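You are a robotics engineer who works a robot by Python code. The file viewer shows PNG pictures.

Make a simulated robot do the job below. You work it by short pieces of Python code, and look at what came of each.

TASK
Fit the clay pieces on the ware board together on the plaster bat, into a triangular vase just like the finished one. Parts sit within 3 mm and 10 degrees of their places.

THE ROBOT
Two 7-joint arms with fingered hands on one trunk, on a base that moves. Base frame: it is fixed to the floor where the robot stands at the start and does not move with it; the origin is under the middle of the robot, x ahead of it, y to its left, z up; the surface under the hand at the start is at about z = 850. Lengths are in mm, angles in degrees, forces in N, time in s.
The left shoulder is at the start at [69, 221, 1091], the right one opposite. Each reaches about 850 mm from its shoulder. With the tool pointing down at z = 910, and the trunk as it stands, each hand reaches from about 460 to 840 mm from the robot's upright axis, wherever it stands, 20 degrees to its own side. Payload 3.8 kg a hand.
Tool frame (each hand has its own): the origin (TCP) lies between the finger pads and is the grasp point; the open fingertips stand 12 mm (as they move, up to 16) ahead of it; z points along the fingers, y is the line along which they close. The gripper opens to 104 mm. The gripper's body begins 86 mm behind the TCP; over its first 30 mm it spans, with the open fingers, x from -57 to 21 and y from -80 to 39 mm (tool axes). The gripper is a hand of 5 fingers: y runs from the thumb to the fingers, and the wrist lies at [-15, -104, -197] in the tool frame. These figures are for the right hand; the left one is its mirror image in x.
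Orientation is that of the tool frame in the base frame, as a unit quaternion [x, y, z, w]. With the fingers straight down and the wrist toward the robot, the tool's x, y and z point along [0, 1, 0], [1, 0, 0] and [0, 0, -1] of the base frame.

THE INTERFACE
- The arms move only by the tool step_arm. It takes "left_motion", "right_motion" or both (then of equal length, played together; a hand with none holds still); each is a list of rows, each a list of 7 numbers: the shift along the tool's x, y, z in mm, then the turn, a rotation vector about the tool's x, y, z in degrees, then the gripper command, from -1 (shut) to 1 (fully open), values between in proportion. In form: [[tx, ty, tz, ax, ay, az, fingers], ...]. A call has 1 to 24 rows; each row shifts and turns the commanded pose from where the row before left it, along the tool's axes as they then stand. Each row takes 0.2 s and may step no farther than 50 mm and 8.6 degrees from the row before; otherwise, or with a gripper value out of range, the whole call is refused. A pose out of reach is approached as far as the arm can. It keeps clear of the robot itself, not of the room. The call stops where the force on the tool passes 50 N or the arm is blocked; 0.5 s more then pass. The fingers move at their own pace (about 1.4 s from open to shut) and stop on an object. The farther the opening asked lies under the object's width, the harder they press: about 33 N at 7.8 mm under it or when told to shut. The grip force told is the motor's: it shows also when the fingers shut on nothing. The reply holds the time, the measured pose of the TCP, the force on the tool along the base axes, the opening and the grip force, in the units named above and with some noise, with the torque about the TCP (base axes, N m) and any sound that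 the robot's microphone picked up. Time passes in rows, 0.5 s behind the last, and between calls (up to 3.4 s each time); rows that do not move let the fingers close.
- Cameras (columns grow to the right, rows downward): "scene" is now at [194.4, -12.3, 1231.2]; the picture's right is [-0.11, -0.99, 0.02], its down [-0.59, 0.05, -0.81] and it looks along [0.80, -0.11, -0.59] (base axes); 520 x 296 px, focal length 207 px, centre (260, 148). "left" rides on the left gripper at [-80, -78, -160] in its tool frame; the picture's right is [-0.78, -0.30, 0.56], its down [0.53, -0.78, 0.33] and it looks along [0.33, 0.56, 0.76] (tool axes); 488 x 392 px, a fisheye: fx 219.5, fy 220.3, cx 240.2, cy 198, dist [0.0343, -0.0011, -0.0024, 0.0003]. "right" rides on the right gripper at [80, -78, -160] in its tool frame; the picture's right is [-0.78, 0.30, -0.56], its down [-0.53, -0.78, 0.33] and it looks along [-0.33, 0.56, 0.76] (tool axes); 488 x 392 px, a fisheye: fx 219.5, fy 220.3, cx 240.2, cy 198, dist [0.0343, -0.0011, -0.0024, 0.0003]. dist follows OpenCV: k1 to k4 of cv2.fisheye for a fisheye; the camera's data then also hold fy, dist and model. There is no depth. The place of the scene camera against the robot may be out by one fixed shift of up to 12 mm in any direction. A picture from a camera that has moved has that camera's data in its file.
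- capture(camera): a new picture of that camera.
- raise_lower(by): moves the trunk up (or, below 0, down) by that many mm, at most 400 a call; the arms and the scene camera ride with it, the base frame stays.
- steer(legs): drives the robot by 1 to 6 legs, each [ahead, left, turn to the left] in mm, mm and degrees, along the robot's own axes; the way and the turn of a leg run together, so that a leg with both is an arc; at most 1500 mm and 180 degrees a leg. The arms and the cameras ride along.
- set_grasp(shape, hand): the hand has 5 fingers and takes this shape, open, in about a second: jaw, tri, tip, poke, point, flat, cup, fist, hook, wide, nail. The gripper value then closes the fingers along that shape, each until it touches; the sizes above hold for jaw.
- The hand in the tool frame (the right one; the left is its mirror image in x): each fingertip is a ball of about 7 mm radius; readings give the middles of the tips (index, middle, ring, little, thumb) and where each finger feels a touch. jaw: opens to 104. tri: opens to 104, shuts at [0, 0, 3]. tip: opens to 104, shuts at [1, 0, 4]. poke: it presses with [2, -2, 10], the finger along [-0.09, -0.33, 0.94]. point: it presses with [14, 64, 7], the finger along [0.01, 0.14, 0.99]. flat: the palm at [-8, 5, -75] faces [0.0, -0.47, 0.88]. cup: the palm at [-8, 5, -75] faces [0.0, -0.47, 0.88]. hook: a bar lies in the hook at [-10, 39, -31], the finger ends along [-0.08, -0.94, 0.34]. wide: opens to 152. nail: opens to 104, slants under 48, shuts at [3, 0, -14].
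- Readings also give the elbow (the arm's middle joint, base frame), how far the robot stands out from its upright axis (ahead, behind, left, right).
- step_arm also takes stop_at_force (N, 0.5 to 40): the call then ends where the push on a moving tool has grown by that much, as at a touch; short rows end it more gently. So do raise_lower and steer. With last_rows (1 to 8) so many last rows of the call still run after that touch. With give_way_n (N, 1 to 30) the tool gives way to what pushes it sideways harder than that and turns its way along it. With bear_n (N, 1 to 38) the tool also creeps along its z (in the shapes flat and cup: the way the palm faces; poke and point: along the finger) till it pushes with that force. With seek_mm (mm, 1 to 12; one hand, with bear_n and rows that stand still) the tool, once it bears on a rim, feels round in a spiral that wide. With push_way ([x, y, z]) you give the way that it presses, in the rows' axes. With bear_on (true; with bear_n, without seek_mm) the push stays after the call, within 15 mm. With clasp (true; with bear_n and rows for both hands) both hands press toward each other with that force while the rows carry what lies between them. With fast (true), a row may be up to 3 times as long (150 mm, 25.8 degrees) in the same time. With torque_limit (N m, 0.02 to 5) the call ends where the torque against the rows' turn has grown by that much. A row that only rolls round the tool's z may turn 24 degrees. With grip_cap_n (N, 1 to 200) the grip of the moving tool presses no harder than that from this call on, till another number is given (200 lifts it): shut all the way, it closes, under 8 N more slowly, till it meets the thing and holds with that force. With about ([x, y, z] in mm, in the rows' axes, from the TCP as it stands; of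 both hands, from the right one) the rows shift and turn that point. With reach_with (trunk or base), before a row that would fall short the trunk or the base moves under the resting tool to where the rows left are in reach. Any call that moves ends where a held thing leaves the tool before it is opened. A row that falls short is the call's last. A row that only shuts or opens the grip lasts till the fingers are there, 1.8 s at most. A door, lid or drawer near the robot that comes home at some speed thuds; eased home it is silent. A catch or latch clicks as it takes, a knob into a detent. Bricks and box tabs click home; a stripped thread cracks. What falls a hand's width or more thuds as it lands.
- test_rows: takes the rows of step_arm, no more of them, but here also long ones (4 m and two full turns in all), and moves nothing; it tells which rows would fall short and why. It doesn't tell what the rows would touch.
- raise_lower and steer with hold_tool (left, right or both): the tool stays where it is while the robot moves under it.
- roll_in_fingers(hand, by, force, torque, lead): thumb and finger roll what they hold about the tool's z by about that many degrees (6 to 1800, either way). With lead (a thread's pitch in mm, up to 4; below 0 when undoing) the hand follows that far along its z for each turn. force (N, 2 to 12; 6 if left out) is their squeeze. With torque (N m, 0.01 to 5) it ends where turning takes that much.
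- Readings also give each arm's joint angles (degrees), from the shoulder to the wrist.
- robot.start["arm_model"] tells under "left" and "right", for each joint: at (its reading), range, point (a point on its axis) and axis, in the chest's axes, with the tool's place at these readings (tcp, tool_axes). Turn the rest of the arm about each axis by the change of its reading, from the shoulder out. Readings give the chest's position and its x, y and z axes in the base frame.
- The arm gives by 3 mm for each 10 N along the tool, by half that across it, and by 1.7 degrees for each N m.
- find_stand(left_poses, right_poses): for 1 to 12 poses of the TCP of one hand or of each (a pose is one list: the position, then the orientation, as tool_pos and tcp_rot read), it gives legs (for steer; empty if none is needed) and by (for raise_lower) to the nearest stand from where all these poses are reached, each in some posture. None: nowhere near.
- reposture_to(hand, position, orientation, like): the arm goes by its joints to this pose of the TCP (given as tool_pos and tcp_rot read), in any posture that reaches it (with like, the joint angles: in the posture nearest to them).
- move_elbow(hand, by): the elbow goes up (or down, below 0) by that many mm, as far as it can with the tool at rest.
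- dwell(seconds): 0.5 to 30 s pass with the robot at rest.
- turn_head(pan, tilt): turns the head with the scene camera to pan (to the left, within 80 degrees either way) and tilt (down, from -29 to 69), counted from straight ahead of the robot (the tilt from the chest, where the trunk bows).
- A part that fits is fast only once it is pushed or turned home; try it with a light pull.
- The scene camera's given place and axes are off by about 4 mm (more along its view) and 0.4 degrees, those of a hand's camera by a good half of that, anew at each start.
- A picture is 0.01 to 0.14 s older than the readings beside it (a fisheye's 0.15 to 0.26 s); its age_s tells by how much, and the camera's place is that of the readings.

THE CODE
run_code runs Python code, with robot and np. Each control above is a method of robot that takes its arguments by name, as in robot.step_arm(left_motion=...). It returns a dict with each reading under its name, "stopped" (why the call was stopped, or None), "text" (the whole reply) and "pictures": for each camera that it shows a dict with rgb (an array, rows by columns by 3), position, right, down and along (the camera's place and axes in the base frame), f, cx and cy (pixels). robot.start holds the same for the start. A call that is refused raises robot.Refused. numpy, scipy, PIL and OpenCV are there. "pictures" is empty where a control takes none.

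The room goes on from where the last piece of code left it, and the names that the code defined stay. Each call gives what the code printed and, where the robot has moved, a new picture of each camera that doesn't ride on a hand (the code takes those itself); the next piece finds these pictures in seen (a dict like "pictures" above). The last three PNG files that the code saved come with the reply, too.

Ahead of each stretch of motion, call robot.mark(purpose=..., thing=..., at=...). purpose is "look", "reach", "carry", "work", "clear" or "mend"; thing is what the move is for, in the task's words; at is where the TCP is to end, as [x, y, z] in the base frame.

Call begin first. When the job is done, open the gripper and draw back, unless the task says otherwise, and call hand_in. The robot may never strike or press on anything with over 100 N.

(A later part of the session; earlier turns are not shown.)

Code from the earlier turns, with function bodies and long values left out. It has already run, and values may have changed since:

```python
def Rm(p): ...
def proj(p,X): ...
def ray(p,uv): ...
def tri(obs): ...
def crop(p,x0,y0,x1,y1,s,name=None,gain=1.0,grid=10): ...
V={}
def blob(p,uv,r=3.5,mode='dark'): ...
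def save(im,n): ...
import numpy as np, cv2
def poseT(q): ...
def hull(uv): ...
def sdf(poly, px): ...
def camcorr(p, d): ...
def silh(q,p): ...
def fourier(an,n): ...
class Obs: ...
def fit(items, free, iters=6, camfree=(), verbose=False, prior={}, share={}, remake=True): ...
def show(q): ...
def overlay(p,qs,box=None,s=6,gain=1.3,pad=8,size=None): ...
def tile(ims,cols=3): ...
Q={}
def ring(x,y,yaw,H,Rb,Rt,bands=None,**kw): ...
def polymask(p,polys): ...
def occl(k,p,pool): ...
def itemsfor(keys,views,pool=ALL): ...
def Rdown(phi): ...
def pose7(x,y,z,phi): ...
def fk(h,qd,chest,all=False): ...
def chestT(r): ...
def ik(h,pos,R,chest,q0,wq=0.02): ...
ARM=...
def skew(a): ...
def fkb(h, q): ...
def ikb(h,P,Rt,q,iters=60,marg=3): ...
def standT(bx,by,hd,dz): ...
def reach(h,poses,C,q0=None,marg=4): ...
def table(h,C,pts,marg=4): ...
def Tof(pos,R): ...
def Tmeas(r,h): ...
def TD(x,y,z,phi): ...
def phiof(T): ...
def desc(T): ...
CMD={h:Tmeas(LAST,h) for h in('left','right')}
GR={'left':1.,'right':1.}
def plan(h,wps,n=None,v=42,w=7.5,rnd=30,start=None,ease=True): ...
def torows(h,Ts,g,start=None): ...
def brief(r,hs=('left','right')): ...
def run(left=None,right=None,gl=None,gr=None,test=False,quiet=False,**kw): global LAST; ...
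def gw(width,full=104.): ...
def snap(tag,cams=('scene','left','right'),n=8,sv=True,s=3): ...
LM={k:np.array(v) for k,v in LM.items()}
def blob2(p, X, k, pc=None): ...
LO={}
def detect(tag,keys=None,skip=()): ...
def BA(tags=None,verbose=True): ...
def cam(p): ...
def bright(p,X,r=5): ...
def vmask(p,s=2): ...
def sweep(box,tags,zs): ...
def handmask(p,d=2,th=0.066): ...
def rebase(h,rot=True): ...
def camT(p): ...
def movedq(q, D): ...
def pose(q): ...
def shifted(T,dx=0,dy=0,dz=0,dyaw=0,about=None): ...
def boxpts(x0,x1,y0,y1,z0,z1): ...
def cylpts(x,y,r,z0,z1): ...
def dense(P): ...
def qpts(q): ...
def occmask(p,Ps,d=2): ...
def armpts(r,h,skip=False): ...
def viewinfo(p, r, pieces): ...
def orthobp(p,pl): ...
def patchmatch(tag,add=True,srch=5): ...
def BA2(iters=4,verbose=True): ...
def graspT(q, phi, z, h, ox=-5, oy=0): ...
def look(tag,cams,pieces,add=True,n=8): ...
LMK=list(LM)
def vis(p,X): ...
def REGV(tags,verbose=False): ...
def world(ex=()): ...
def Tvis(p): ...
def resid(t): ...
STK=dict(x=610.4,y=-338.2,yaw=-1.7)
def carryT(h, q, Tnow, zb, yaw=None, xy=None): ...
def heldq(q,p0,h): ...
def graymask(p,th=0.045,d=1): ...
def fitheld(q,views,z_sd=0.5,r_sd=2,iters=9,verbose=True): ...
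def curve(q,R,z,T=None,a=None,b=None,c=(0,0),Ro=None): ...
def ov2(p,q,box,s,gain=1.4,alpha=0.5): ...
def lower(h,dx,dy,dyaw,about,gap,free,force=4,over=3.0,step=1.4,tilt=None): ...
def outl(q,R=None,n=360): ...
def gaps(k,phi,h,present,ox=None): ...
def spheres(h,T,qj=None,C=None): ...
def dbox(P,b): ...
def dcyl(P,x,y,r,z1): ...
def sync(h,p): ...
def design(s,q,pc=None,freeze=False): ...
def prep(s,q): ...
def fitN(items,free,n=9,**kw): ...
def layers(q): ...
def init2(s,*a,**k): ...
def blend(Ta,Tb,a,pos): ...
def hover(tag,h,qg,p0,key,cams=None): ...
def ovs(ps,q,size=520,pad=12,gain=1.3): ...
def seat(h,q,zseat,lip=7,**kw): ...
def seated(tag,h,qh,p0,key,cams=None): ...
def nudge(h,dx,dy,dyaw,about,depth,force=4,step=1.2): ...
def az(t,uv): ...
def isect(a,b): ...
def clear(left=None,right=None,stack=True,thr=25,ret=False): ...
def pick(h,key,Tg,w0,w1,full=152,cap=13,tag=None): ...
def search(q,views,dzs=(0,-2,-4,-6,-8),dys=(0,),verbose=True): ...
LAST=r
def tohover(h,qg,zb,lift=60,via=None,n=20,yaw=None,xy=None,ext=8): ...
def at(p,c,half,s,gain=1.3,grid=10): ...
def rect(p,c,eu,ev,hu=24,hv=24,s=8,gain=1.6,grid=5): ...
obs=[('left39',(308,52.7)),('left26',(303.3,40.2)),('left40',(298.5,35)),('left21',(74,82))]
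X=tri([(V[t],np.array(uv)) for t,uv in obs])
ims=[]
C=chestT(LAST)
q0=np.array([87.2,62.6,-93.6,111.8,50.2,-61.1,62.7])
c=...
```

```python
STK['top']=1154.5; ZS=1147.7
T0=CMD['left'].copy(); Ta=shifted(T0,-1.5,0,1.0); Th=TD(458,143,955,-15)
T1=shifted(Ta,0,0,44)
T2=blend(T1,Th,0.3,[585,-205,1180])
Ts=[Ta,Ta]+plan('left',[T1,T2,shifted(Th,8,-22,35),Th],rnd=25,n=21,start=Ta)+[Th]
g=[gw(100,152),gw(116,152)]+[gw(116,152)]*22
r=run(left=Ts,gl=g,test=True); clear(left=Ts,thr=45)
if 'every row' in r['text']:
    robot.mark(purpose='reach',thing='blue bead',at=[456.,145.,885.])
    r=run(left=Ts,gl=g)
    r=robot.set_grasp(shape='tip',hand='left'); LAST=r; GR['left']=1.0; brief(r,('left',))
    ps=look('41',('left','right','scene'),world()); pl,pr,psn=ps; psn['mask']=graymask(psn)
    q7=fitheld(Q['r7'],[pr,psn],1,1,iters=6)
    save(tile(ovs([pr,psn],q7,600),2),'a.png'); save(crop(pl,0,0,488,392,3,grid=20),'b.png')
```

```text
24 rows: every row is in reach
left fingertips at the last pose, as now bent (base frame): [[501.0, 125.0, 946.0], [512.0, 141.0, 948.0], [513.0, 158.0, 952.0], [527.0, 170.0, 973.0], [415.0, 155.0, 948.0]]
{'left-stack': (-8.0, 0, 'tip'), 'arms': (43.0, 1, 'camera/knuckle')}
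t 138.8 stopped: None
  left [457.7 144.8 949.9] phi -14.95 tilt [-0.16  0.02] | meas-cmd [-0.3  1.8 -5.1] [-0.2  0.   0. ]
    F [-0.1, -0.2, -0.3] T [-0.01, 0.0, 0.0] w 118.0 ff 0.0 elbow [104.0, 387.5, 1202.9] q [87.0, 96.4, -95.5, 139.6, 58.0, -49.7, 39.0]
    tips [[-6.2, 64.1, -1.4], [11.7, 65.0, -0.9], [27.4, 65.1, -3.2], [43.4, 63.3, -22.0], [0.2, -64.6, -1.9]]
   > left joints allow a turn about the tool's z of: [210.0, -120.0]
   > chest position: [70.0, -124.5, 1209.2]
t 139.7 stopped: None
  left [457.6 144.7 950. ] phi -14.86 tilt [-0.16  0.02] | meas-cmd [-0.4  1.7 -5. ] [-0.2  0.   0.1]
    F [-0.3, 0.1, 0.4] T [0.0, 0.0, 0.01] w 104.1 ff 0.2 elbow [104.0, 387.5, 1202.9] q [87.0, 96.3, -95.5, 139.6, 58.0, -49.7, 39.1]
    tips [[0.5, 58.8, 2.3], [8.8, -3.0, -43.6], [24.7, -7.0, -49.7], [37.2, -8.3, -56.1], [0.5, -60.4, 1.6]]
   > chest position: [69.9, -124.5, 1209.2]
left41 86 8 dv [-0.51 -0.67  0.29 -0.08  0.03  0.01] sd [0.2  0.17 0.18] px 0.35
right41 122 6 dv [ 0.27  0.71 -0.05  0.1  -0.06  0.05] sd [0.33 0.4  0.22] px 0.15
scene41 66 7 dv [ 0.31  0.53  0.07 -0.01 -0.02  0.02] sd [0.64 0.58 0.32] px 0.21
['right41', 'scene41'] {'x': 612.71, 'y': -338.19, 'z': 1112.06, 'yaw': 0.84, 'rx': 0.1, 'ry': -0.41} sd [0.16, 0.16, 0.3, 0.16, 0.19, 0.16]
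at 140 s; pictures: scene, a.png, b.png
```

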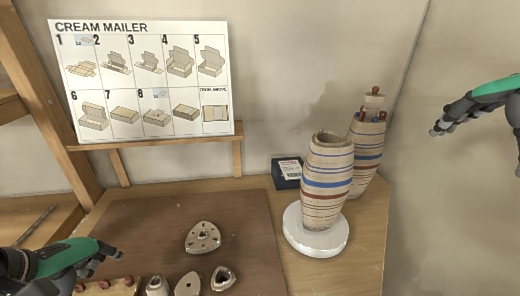

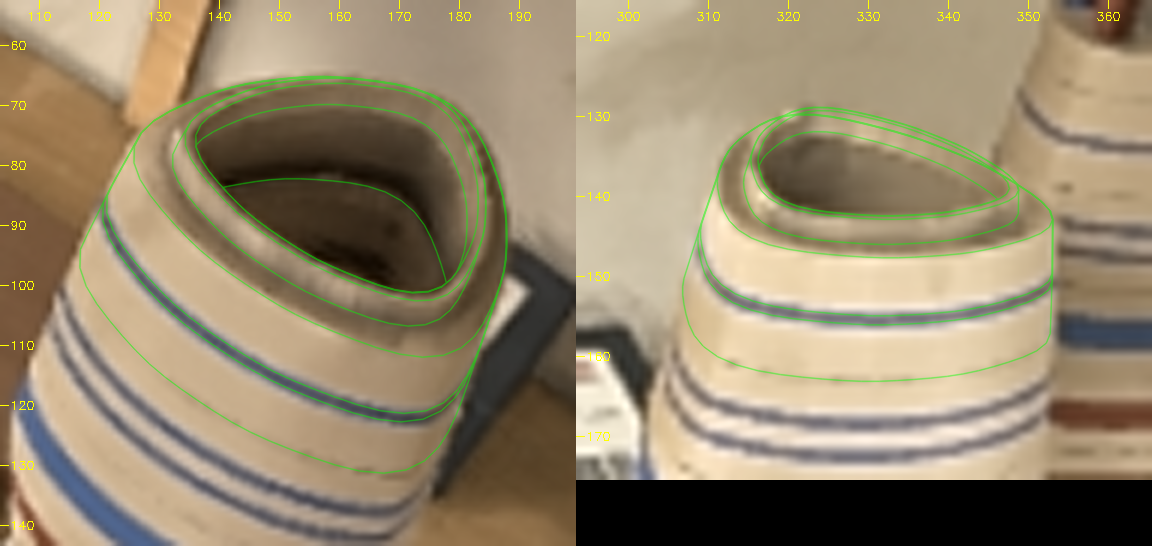

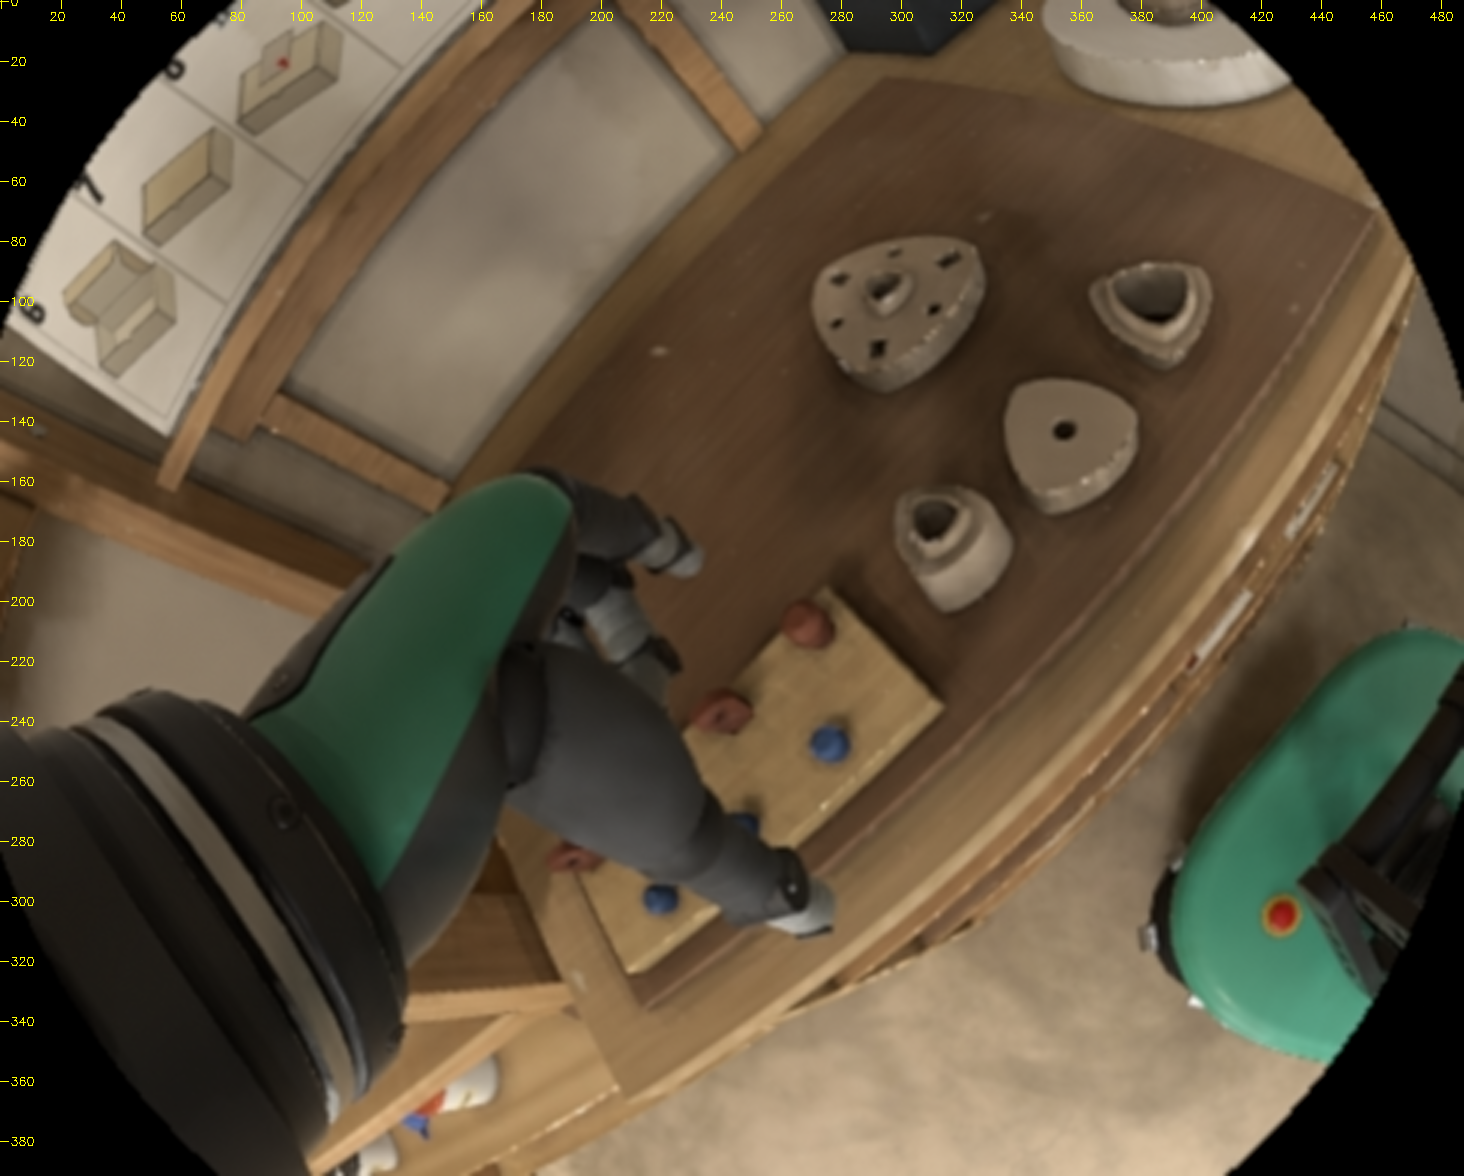

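```python
Q['r7']=dict(q7,prior={},rx=0,ry=0)
print(desc(Tvis(pl)),desc(CMD['left']), LO['left41'].keys())
pc=cam(pl)
def facing(p,c,hu=16,hv=16,s=12,gain=1.5):
    pc=cam(p); c=np.array(c,float); d=c-pc['position']; d/=np.linalg.norm(d); eu=np.cross(d,[0,0,1]); eu/=np.linalg.norm(eu); ev=np.cross(eu,d)
    print(p['tag'],'elev',round(np.degrees(np.arcsin(-d[2])),1),'dist',round(np.linalg.norm(c-pc['position'])))
    return rect(pc,c,eu,ev,hu,hv,s,gain)
ims=[facing(V['left41'],LM['b0']),facing(V['left19'],LM['b1']),facing(V['left31'],LM['b0']),facing(V['left41'],[499,119,890]),facing(V['left31'],[499,119,890]),facing(V['left41'],[498.5,171.5,890])]
save(tile(ims,3),'a.png')
```

```text
[456.23 144.19 950.94] phi -14.75 tilt [-0.2   0.08] [458. 143. 955.] phi -15.00 tilt [0. 0.] dict_keys(['sl0', 'sb0', 'sl1', 'sb1', 'sl2', 'sb2', 'lid', 'b0'])
left41 elev 64.1 dist 254
left19 elev 42.4 dist 247
left31 elev 55.8 dist 260
left41 elev 57.1 dist 261
left31 elev 63.0 dist 231
left41 elev 53.7 dist 272
at 140 s; pictures: a.png
```

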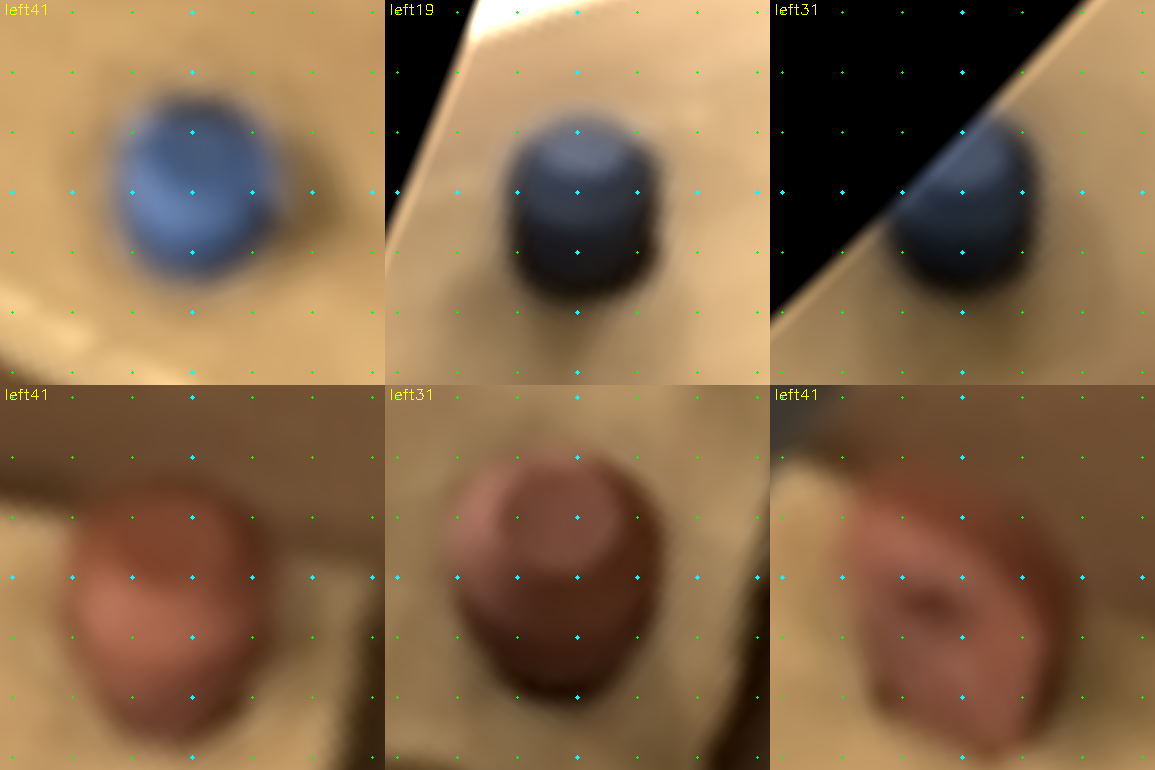

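```python
if '_cam0' not in globals(): _cam0=cam; _layers1=layers
CURPOS=np.zeros(3)
def cam(p):
    global CURPOS
    pc=_cam0(p); CURPOS=np.array(pc['position'],float); return pc
A24=np.linspace(0,2*np.pi,24,endpoint=False)
def lugprof(q):
    rc=q['rc']; an=np.radians(np.linspace(-5,90,6)); c=np.c_[q['wt']-rc+rc*np.cos(an),q['H']-rc+rc*np.sin(an)]
    h=np.vstack([[q['wb'],0],c]); return np.vstack([h,h[::-1]*[-1,1]])
def layers(q):
    k=q['kind']
    if k not in('bead','knob','lug'): return _layers1(q)
    T=poseT(q); W=lambda P: np.asarray(P,float)@T[:3,:3].T+T[:3,3]; C=lambda r,z: W(np.c_[r*np.cos(A24),r*np.sin(A24),np.full(24,z)]); Ls=[]
    L=q.get('L',0)*q.get('peg',0)
    if k in('bead','knob') and L>0: Ls.append(([np.vstack([C(q['rp'],0),C(q['rp'],-L+q.get('ch',0.8)),C(q['rp']-q.get('ch',0.8),-L)])],0))
    if k=='bead':
        top=C(q['rt'],q['H']); up=np.vstack([C(q['r1'],q['h1']),top])
        Ls+=[([np.vstack([C(q['r0'],0),up])],1),([up],1),([top],0)]
    if k=='knob':
        top=C(q['rt'],q['H']); up=np.vstack([C(q['r3'],q['h3']),top])
        Ls+=[([np.vstack([C(q['r0'],0),C(q['r1'],q['h1'])])],1),([np.vstack([C(q['r1'],q['h1']),C(q['r2'],q['h2']),up])],1),([up],1),([top],0)]
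    if k=='lug':
        pr=lugprof(q); sg=np.sign((CURPOS-T[:3,3])@T[:3,1]) or 1; t=q['t']/2
        F=lambda pr,y: W(np.c_[pr[:,0],np.full(len(pr),y),pr[:,1]])
        if L>0:
            tp=np.array([[q['tx'],0],[q['tx'],-L],[-q['tx'],-L],[-q['tx'],0]]); Ls.append(([np.vstack([F(tp,q['ty']),F(tp,-q['ty'])])],0))
        ho=np.c_[q['rh']*np.cos(A24),q['zh']+q['rh']*np.sin(A24)]
        Ls+=[([np.vstack([F(pr,t),F(pr,-t)])],1),([F(pr,sg*t)],1),([F(ho,sg*t)],1)]
    return Ls
ZR=874.0
BE=dict(kind='bead',yaw=0,z=ZR,r0=5.8,r1=6.5,h1=7,rt=3.6,H=11.8,rp=2.8,L=9,peg=0)
bs=[dict(BE,x=LM[k][0],y=LM[k][1]) for k in('b0','b1','b2')]
def nomask(t):
    p=dict(V[t]); p['mask']=handmask(p); return p
vv={t:nomask(t) for t in('left41','left19','left18','left31','left0')}
items=[(bs[0],[(vv['left41'],),(vv['left31'],),(vv['left0'],)]),(bs[1],[(vv['left19'],),(vv['left18'],),(vv['left0'],)]),(bs[2],[(vv['left41'],),(vv['left19'],),(vv['left18'],),(vv['left0'],)])]
shp=['r0','r1','h1','rt','H','z']
sd,O=fit(items,[['x','y']+shp]*3,iters=12,share={k:k for k in shp},prior={'z':(ZR,0.7),'r0':(5.8,1.5),'h1':(7,2.5)})
print(sd); print([{k:round(float(b[k]),2) for k in['x','y']+shp} for b in bs])
save(tile(sum([ovs([v[0] for v in vs],q,300,6,1.6) for q,vs in items],[]),5),'a.png')
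```

```text
{(0, 'x'): 0.12, (0, 'y'): 0.13, 'r0': 0.09, 'r1': 0.08, 'h1': 0.19, 'rt': 0.11, 'H': 0.19, 'z': 0.18, (1, 'x'): 0.16, (1, 'y'): 0.11, (2, 'x'): 0.14, (2, 'y'): 0.14}
[{'x': 456.67, 'y': 144.83, 'r0': 6.16, 'r1': 6.4, 'h1': 8.72, 'rt': 3.56, 'H': 11.52, 'z': 874.78}, {'x': 456.59, 'y': 194.97, 'r0': 6.16, 'r1': 6.4, 'h1': 8.72, 'rt': 3.56, 'H': 11.52, 'z': 874.78}, {'x': 456.15, 'y': 244.93, 'r0': 6.16, 'r1': 6.4, 'h1': 8.72, 'rt': 3.56, 'H': 11.52, 'z': 874.78}]
at 140 s; pictures: a.png
```

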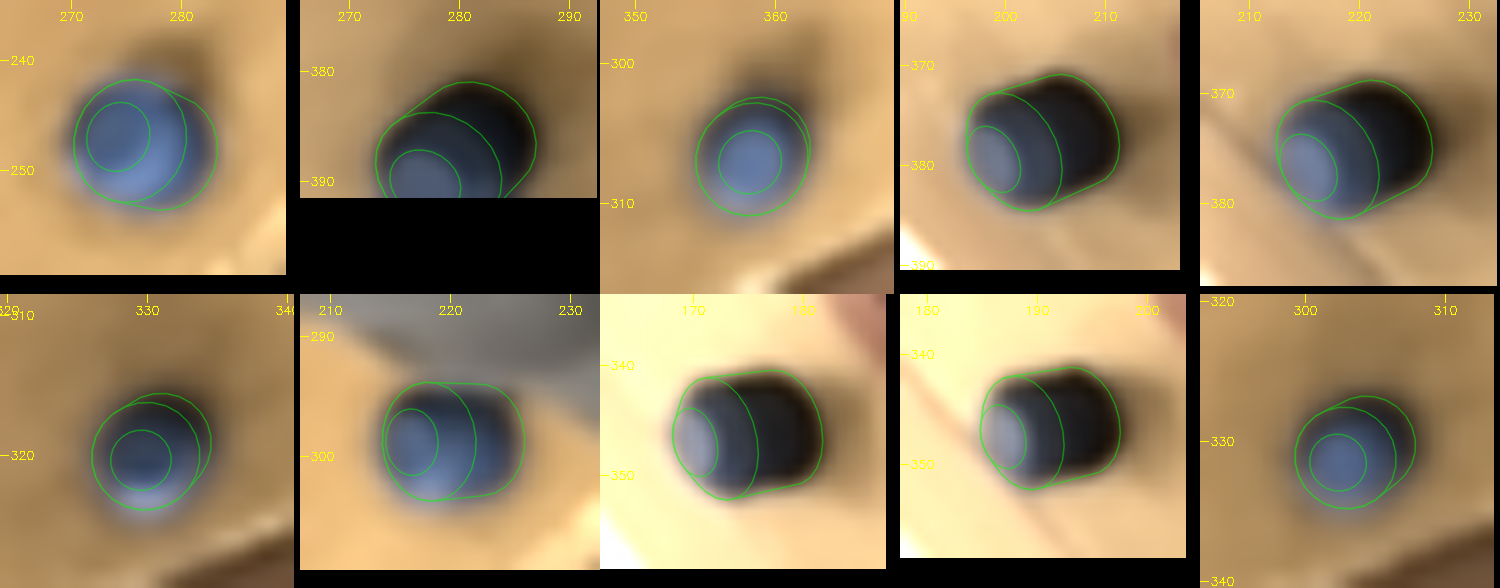

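```python
ob=[('left21',(76.7,93.8)),('left39',(302.5,76)),('left26',(295.7,61.5)),('left40',(293,58.7))]
ob=[(cam(V[t]),blob(V[t],uv,9,'blue')) for t,uv in ob]; Xb,e=tri(ob); print(Xb,e)
ims=[facing(V[t],Xb,12,12,14,1.9) for t in('left21','left20','left39','left26','left40','left35','left34','left33')]
save(tile(ims,4),'a.png')
Xk=np.array([764,-543,1215.])
ob=[('left21',(19.8,82)),('left39',(257.5,24.7)),('right39',(305.5,87.5))]; Xk,e=tri([(cam(V[t]),np.array(uv)) for t,uv in ob]); print(Xk,e)
save(tile([facing(V[t],Xk-[0,0,5],20,20,10,1.7) for t in('left21','left20','left39','right39','right41','right30')],3),'b.png')
```

```text
[ 719.41232929 -513.87235826 1144.3831525 ] [array([-0.14,  0.08]), array([-0.22, -0.04]), array([0.35, 0.07]), array([0.05, 0.02])]
left21 elev 3.8 dist 310
left20 elev 4.6 dist 320
left39 elev 36.2 dist 294
left26 elev 31.4 dist 277
left40 elev 32.8 dist 274
left35 elev 25.9 dist 268
left34 elev 29.1 dist 270
left33 elev 28.2 dist 267
[ 751.89508038 -516.01260546 1221.43535916] [array([-0.49,  0.31]), array([ 0.2 , -0.54]), array([-0.36,  0.29])]
left21 elev -8.8 dist 337
left20 elev -7.7 dist 346
left39 elev 20.9 dist 286
right39 elev 20.3 dist 410
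right41 elev 20.2 dist 409
right30 elev 6.0 dist 385
at 140 s; pictures: a.png, b.png
```

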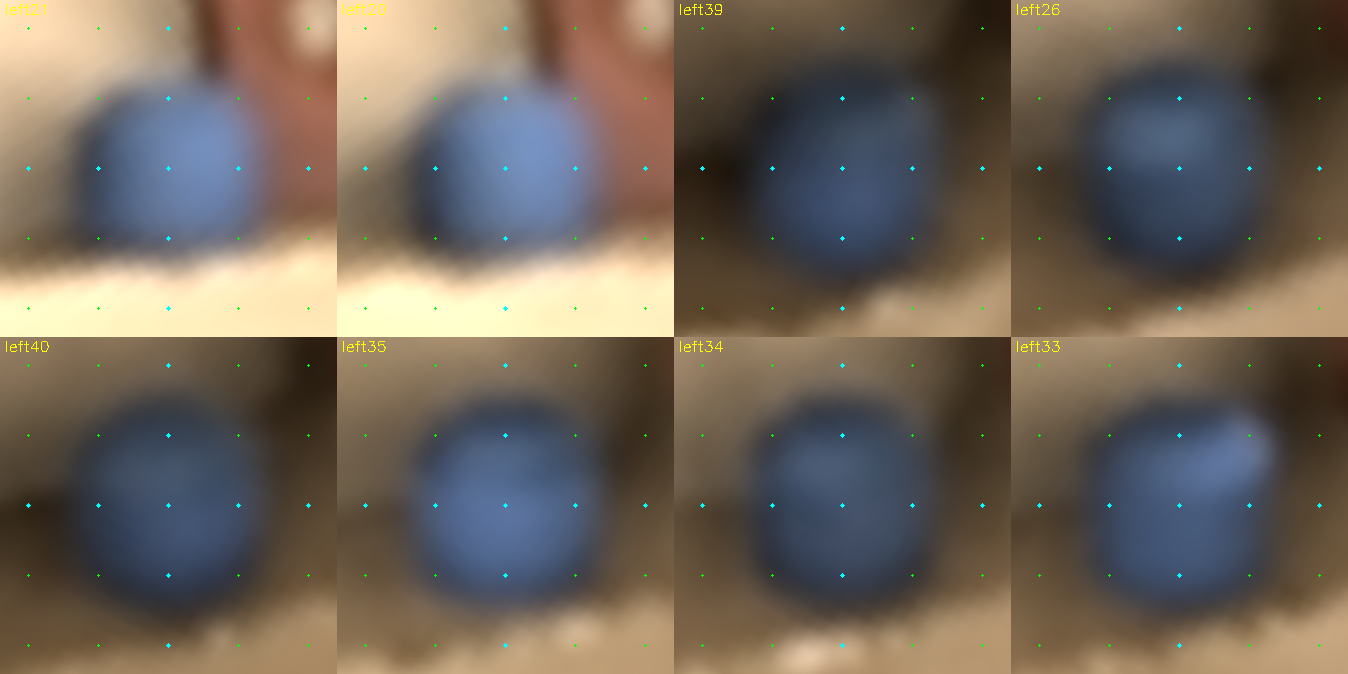

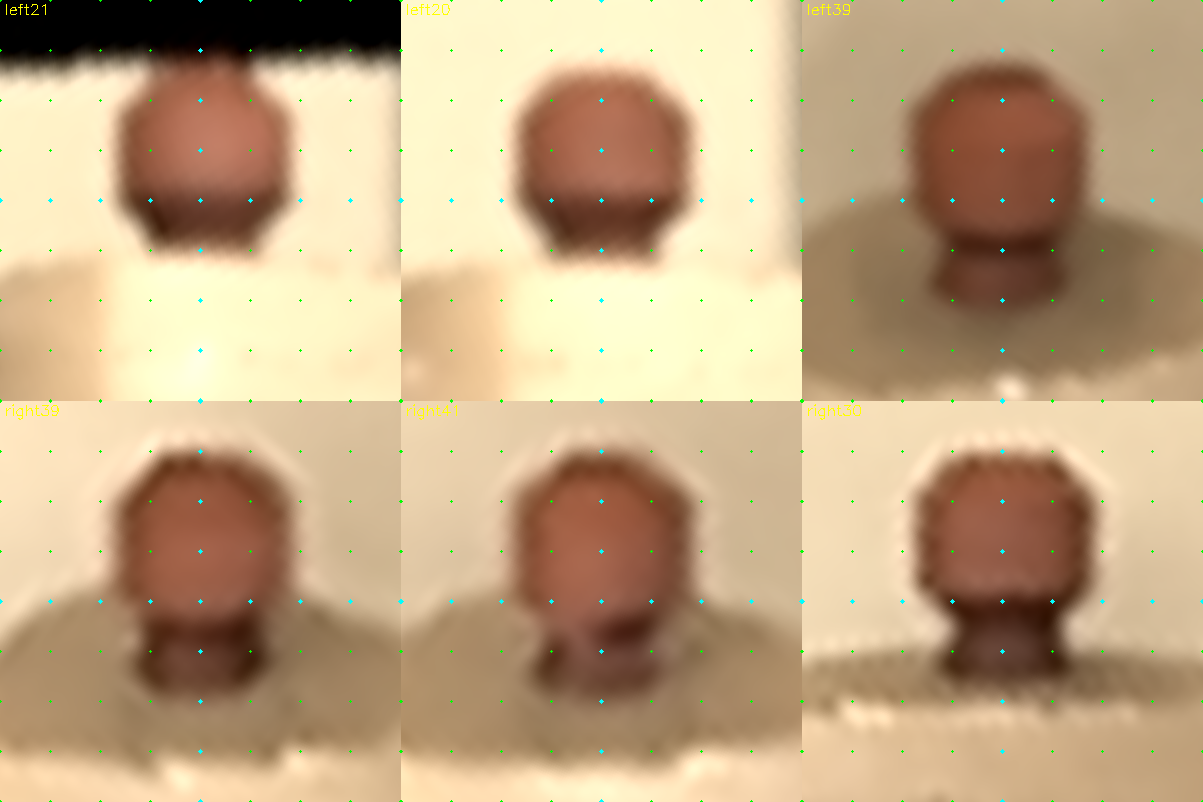

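```python
BE.update({k:float(bs[0][k]) for k in shp}); BE.update(r0=6.3,r1=6.5,H=11.9,h1=8.7,z=874.5); ZR=874.5
for i,k in enumerate(('b0','b1','b2')): Q[k]=dict(BE,x=float(bs[i]['x']),y=float(bs[i]['y']))
for k in('b0','b1','b2'): LMK.remove(k) if k in LMK else None
sync('left',pl)
Th=TD(Q['b0']['x'],Q['b0']['y'],904,-15)
Ts=plan('left',[Th],n=6)+[Th]; g=[gw(w) for w in(88,72,56,42,30,26,26)]
r=run(left=Ts,gl=g)
pl=look('42',('left',),world())[0]; sync('left',pl); print(desc(Tvis(pl)))
def tipsov(p,h,r,im,box,s):
    T=Tvis(p); pc=cam(p)
    for t in np.array(r[h+'_fingertips'])[[0,4]]:
        X=T[:3,:3]@t+T[:3,3]; u=proj(pc,X); rr=7*pc['f']/np.linalg.norm(X-pc['position'])
        cv2.circle(im,tuple(np.round((u-np.array(box[:2])+.5)*s).astype(int)),int(rr*s),(0,255,255),1,cv2.LINE_AA)
    return im
box=(215,195,305,285)
save(tipsov(pl,'left',r,ov2(pl,Q['b0'],box,11,1.6),box,11),'a.png')
```

```text
seen-cmd [-1.8  1.2 -4.1] [-0.2   0.08  0.25]
t 141.6 stopped: None
  left [459.  144.8 903.4] phi -14.95 tilt [-0.16  0.02] | meas-cmd [ 2.3 -0.  -0.6] [-0.2  0.   0. ]
    F [-0.3, -0.6, 0.9] T [0.01, 0.01, -0.01] w 23.8 ff 0.1 elbow [119.2, 390.7, 1196.3] q [81.8, 93.4, -99.7, 136.6, 47.8, -44.1, 44.6]
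    tips [[-1.2, 15.6, 3.2], [8.7, -4.1, -48.4], [24.8, -6.9, -56.0], [35.1, -8.5, -63.3], [-0.4, -17.8, 1.9]]
   > left joints allow a turn about the tool's z of: [210.0, -120.0]
   > chest position: [69.9, -124.5, 1209.2]
left42 72 7 dv [-0.08  0.49 -0.84 -0.09 -0.04  0.05] sd [0.23 0.17 0.19] px 0.39
seen-cmd [ 0.5 -0.8  1. ] [-0.23  0.08  0.2 ]
[457.17 144.06 904.95] phi -14.80 tilt [-0.23  0.08]
at 142 s; pictures: scene, a.png
```

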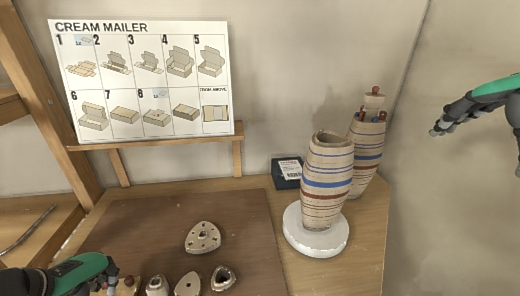

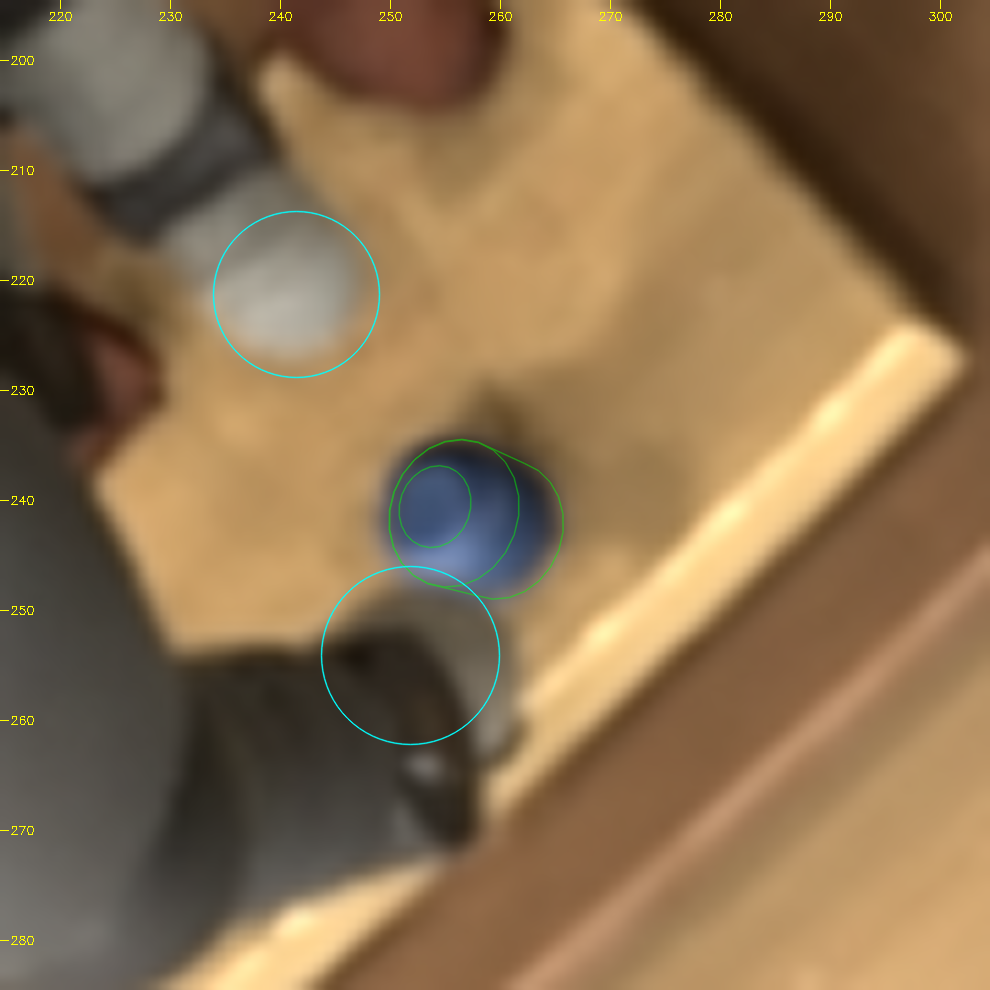

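```python
def fitsmall(q,views,keys=('x','y'),prior={},iters=8,verbose=True):
    q=dict(q); q['prior']=dict(prior); sd,O=fit([(q,[(p,) if isinstance(p,dict) else p for p in views])],[list(keys)],iters=iters)
    if verbose: print(pose(q),{k:round(float(q[k]),2) for k in keys if k not in('x','y','z','yaw','rx','ry')},'sd',list(sd.values()))
    q['prior']={}; return q
pl['mask']=handmask(pl,1)
qb=fitsmall(Q['b0'],[pl]); Q['b0']=qb
def pinchT(q,phi,z,off=(-0.6,-0.6)):
    R=Rdown(phi); return Tof(np.array([q['x'],q['y'],z])-R@np.array([off[0],off[1],0]),R)
Tg=pinchT(qb,-15,885.0)
r=run(left=plan('left',[Tg],n=4,rnd=5),gl=gw(24),stop_at_force=3)
if not r['stopped']:
    r=run(left=[Tg]*2,gl=-1,grip_cap_n=7)
pg=look('43',('left',),world())[0]; print(desc(Tvis(pg)))
save(tipsov(pg,'left',r,ov2(pg,Q['b0'],box,11,1.6),box,11),'a.png')
```

```text
{'x': 457.27, 'y': 145.09, 'z': 874.5, 'yaw': 0.0, 'rx': 0.0, 'ry': 0.0} {} sd [0.17, 0.17]
t 143.2 stopped: stopped in row 4 (left hand): the force on the tool changed by as much as was asked; the commanded pose now lies on the row's line, as far along as the tool got
  left [459.1 144.6 889.2] phi -14.95 tilt [-0.16  0.02] | meas-cmd [ 1.1 -0.9  4.2] [-0.2  0.   0. ]
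    F [-1.5, 0.1, 1.2] T [-0.03, 0.01, 0.01] w 24.2 ff 0.0 elbow [128.7, 389.1, 1196.9] q [80.0, 92.0, -100.7, 135.2, 44.4, -42.4, 46.8]
    tips [[0.0, 18.6, 4.3], [9.0, -3.5, -46.8], [24.4, -6.8, -54.7], [35.8, -8.5, -60.5], [0.0, -20.2, 3.0]]
   > left_touch: [[-2.6, 20.5, 12.9], -, -, -, -]
   > left joints allow a turn about the tool's z of: [210.0, -120.0]
   > chest position: [69.8, -124.6, 1209.2]
   > stopped in row 4 (left hand): the force on the tool changed by as much as was asked; the commanded pose now lies on the row's line, as far along as the tool got
left43 65 7 dv [-0.26 -0.4  -0.29 -0.02  0.02  0.04] sd [0.22 0.15 0.18] px 0.32
[458.5  143.64 889.59] phi -14.74 tilt [-0.27 -0.04]
at 143 s; pictures: scene, a.png
```

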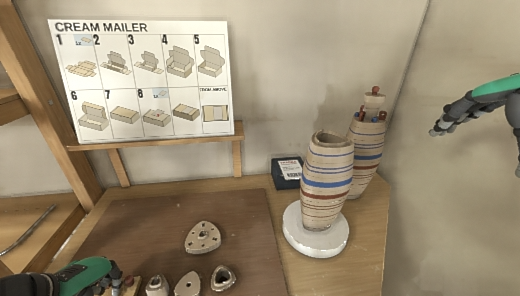

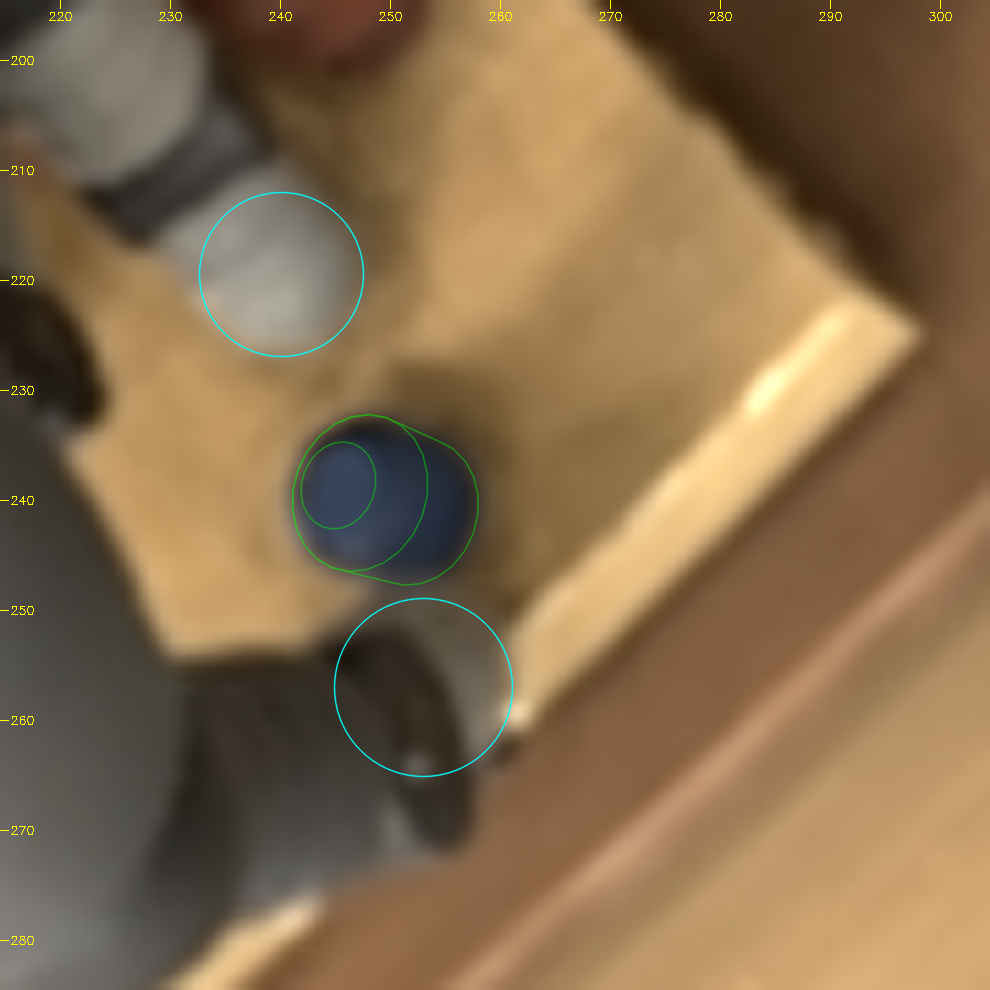

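```python
pg['mask']=handmask(pg,1)
qq=fitsmall(Q['b0'],[vv['left41'],vv['left31'],vv['left0'],pl,pg],keys=('x','y','z','H','h1','r1','r0'))
qb=fitsmall(Q['b0'],[pg])
CMD['left'][:3,3]=Tvis(pg)[:3,3]
def intool(q,p,z=0): 
    return (np.linalg.inv(Tvis(p))@poseT(q)@np.array([0,0,z,1]))[:3].round(2)
o=intool(qb,pg,8); print('bead in tool',o)
Tg=CMD['left'].copy(); Tg[:3,3]+=Tg[:3,:3]@np.array([o[0]+0.2,o[1]+0.6,0.3])
r=run(left=[Tg]*3,gl=[gw(19),-1,-1],grip_cap_n=7)
pg=look('44',('left',),world())[0]; print(desc(Tvis(pg))); pg['mask']=handmask(pg,1)
qg=fitsmall(qb,[pg]); print(intool(qg,pg,8))
save(tipsov(pg,'left',r,ov2(pg,qg,box,11,1.6),box,11),'a.png')
```

```text
{'x': 456.73, 'y': 144.72, 'z': 875.34, 'yaw': 0.0, 'rx': 0.0, 'ry': 0.0} {'H': 11.39, 'h1': 8.81, 'r1': 6.42, 'r0': 6.2} sd [0.1, 0.1, 0.44, 0.46, 0.46, 0.11, 0.16]
{'x': 457.07, 'y': 145.08, 'z': 874.5, 'yaw': 0.0, 'rx': 0.0, 'ry': 0.0} {} sd [0.12, 0.13]
bead in tool [ 1.06 -1.77  7.08]
t 144.6 stopped: None
  left [457.5 147.1 888.1] phi -14.86 tilt [-0.16  0.02] | meas-cmd [-0.2  1.9 -1.2] [-0.2  0.   0.1]
    F [0.0, 0.0, 0.0] T [-0.01, -0.03, -0.02] w 16.1 ff 6.6 elbow [125.2, 390.7, 1197.3] q [79.8, 92.5, -100.8, 135.2, 44.4, -42.1, 46.5]
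    tips [[-1.8, 10.8, 3.1], [8.4, -4.7, -57.2], [25.4, -6.6, -64.0], [37.1, -7.7, -68.6], [-0.2, -13.2, 1.9]]
   > left_touch: [[-0.7, 4.3, 3.3], -, -, -, [-1.4, -6.7, 2.7]]
   > left joints allow a turn about the tool's z of: [210.0, -120.0]
   > chest position: [69.9, -124.5, 1209.2]
left44 69 7 dv [-1.13 -1.1  -1.53 -0.09  0.   -0.03] sd [0.22 0.16 0.18] px 0.43
[457.27 146.06 888.86] phi -14.81 tilt [-0.24  0.03]
{'x': 457.22, 'y': 145.27, 'z': 874.5, 'yaw': 0.0, 'rx': 0.0, 'ry': 0.0} {} sd [0.24, 0.22]
[-0.75  0.15  6.37]
at 145 s; pictures: scene, a.png
```

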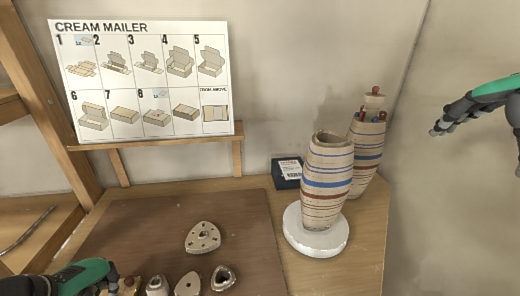

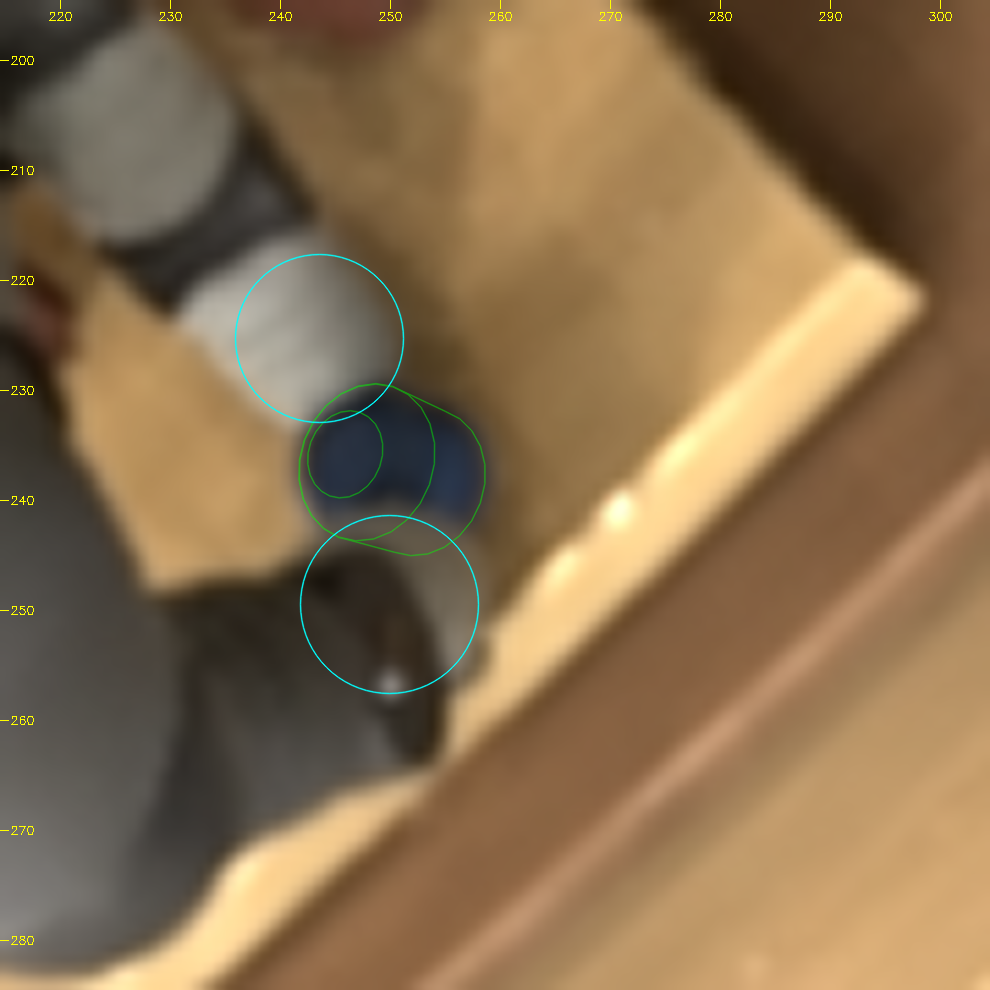

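```python
ZR=875.6; BE['z']=ZR; BE['H']=11.5
for k in('b0','b1','b2'): Q[k].update(z=ZR,H=11.5)
qg=fitsmall(dict(qg,z=ZR,H=11.5),[pg]); sync('left',pg)
def smallT(q,p,target,zb,phi=None,dyaw=0):
    # tool pose that brings held part q (seen in view p) upright over target xy with its base at zb
    T=Tvis(p); D=poseT(dict(x=target[0],y=target[1],z=zb,yaw=q['yaw']+dyaw))@np.linalg.inv(poseT(dict(q,rx=0,ry=0)))
    return D@T
T0=CMD['left'].copy(); Th=pinchT(dict(x=LM['sb2'][0],y=LM['sb2'][1]),-15,878.5+20+(Tvis(pg)[2,3]-ZR),off=intool(qg,pg)[:2])
robot.mark(purpose='carry',thing='blue bead',at=[float(v) for v in shifted(Th,0,0,-20)[:3,3]])
up=[shifted(T0,0,0,z) for z in(5,13,22)]
Ts=up+plan('left',[shifted(T0,4,-4,48),shifted(Th,-25,22,22),Th],start=up[-1],n=10,rnd=15)+[Th]*2
r=run(left=Ts)
pl=look('45',('left',),world())[0]; pl['mask']=handmask(pl,1); sync('left',pl)
qp=movedq(qg,camT(pl)@np.linalg.inv(camT(pg))); print(pose(qp))
box=(215,200,295,280)
save(tile([ov2(pl,dict(qp,peg=1),box,10,1.8),crop(pl,*box,10,gain=2.2)],2),'a.png')
```

```text
{'x': 456.66, 'y': 144.96, 'z': 875.6, 'yaw': 0.0, 'rx': 0.0, 'ry': 0.0} {} sd [0.24, 0.22]
seen-cmd [-0.4  0.9 -0.4] [-0.24  0.03  0.19]
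t 147.7 stopped: None
  left [617.1   6.9 907.7] phi -14.86 tilt [-0.16  0.02] | meas-cmd [ 1.4  0.4 -4.1] [-0.2  0.   0.1]
    F [-0.2, 0.1, -0.2] T [0.01, -0.02, -0.03] w 15.2 ff 7.1 elbow [316.2, 303.7, 1166.9] q [83.1, 50.0, -92.6, 105.3, 50.8, -55.0, 52.8]
    tips [[-1.8, 10.8, 3.1], [10.1, -1.2, -58.4], [25.2, -4.0, -65.5], [37.1, -5.0, -69.5], [-1.3, -12.6, 2.0]]
   > left_touch: [[-1.3, 5.1, 2.9], -, -, -, [-1.3, -7.8, 2.5]]
   > left joints allow a turn about the tool's z of: [150.0, -150.0]
   > chest position: [71.0, -124.1, 1210.7]
left45 102 6 dv [-0.86  0.67 -0.72 -0.16 -0.    0.13] sd [0.13 0.1  0.06] px 0.39
seen-cmd [ 0.8  0.2 -1.6] [-0.19  0.18  0.2 ]
{'x': 615.89, 'y': 5.67, 'z': 896.94, 'yaw': 0.01, 'rx': 0.06, 'ry': 0.15}
at 148 s; pictures: scene, a.png
```

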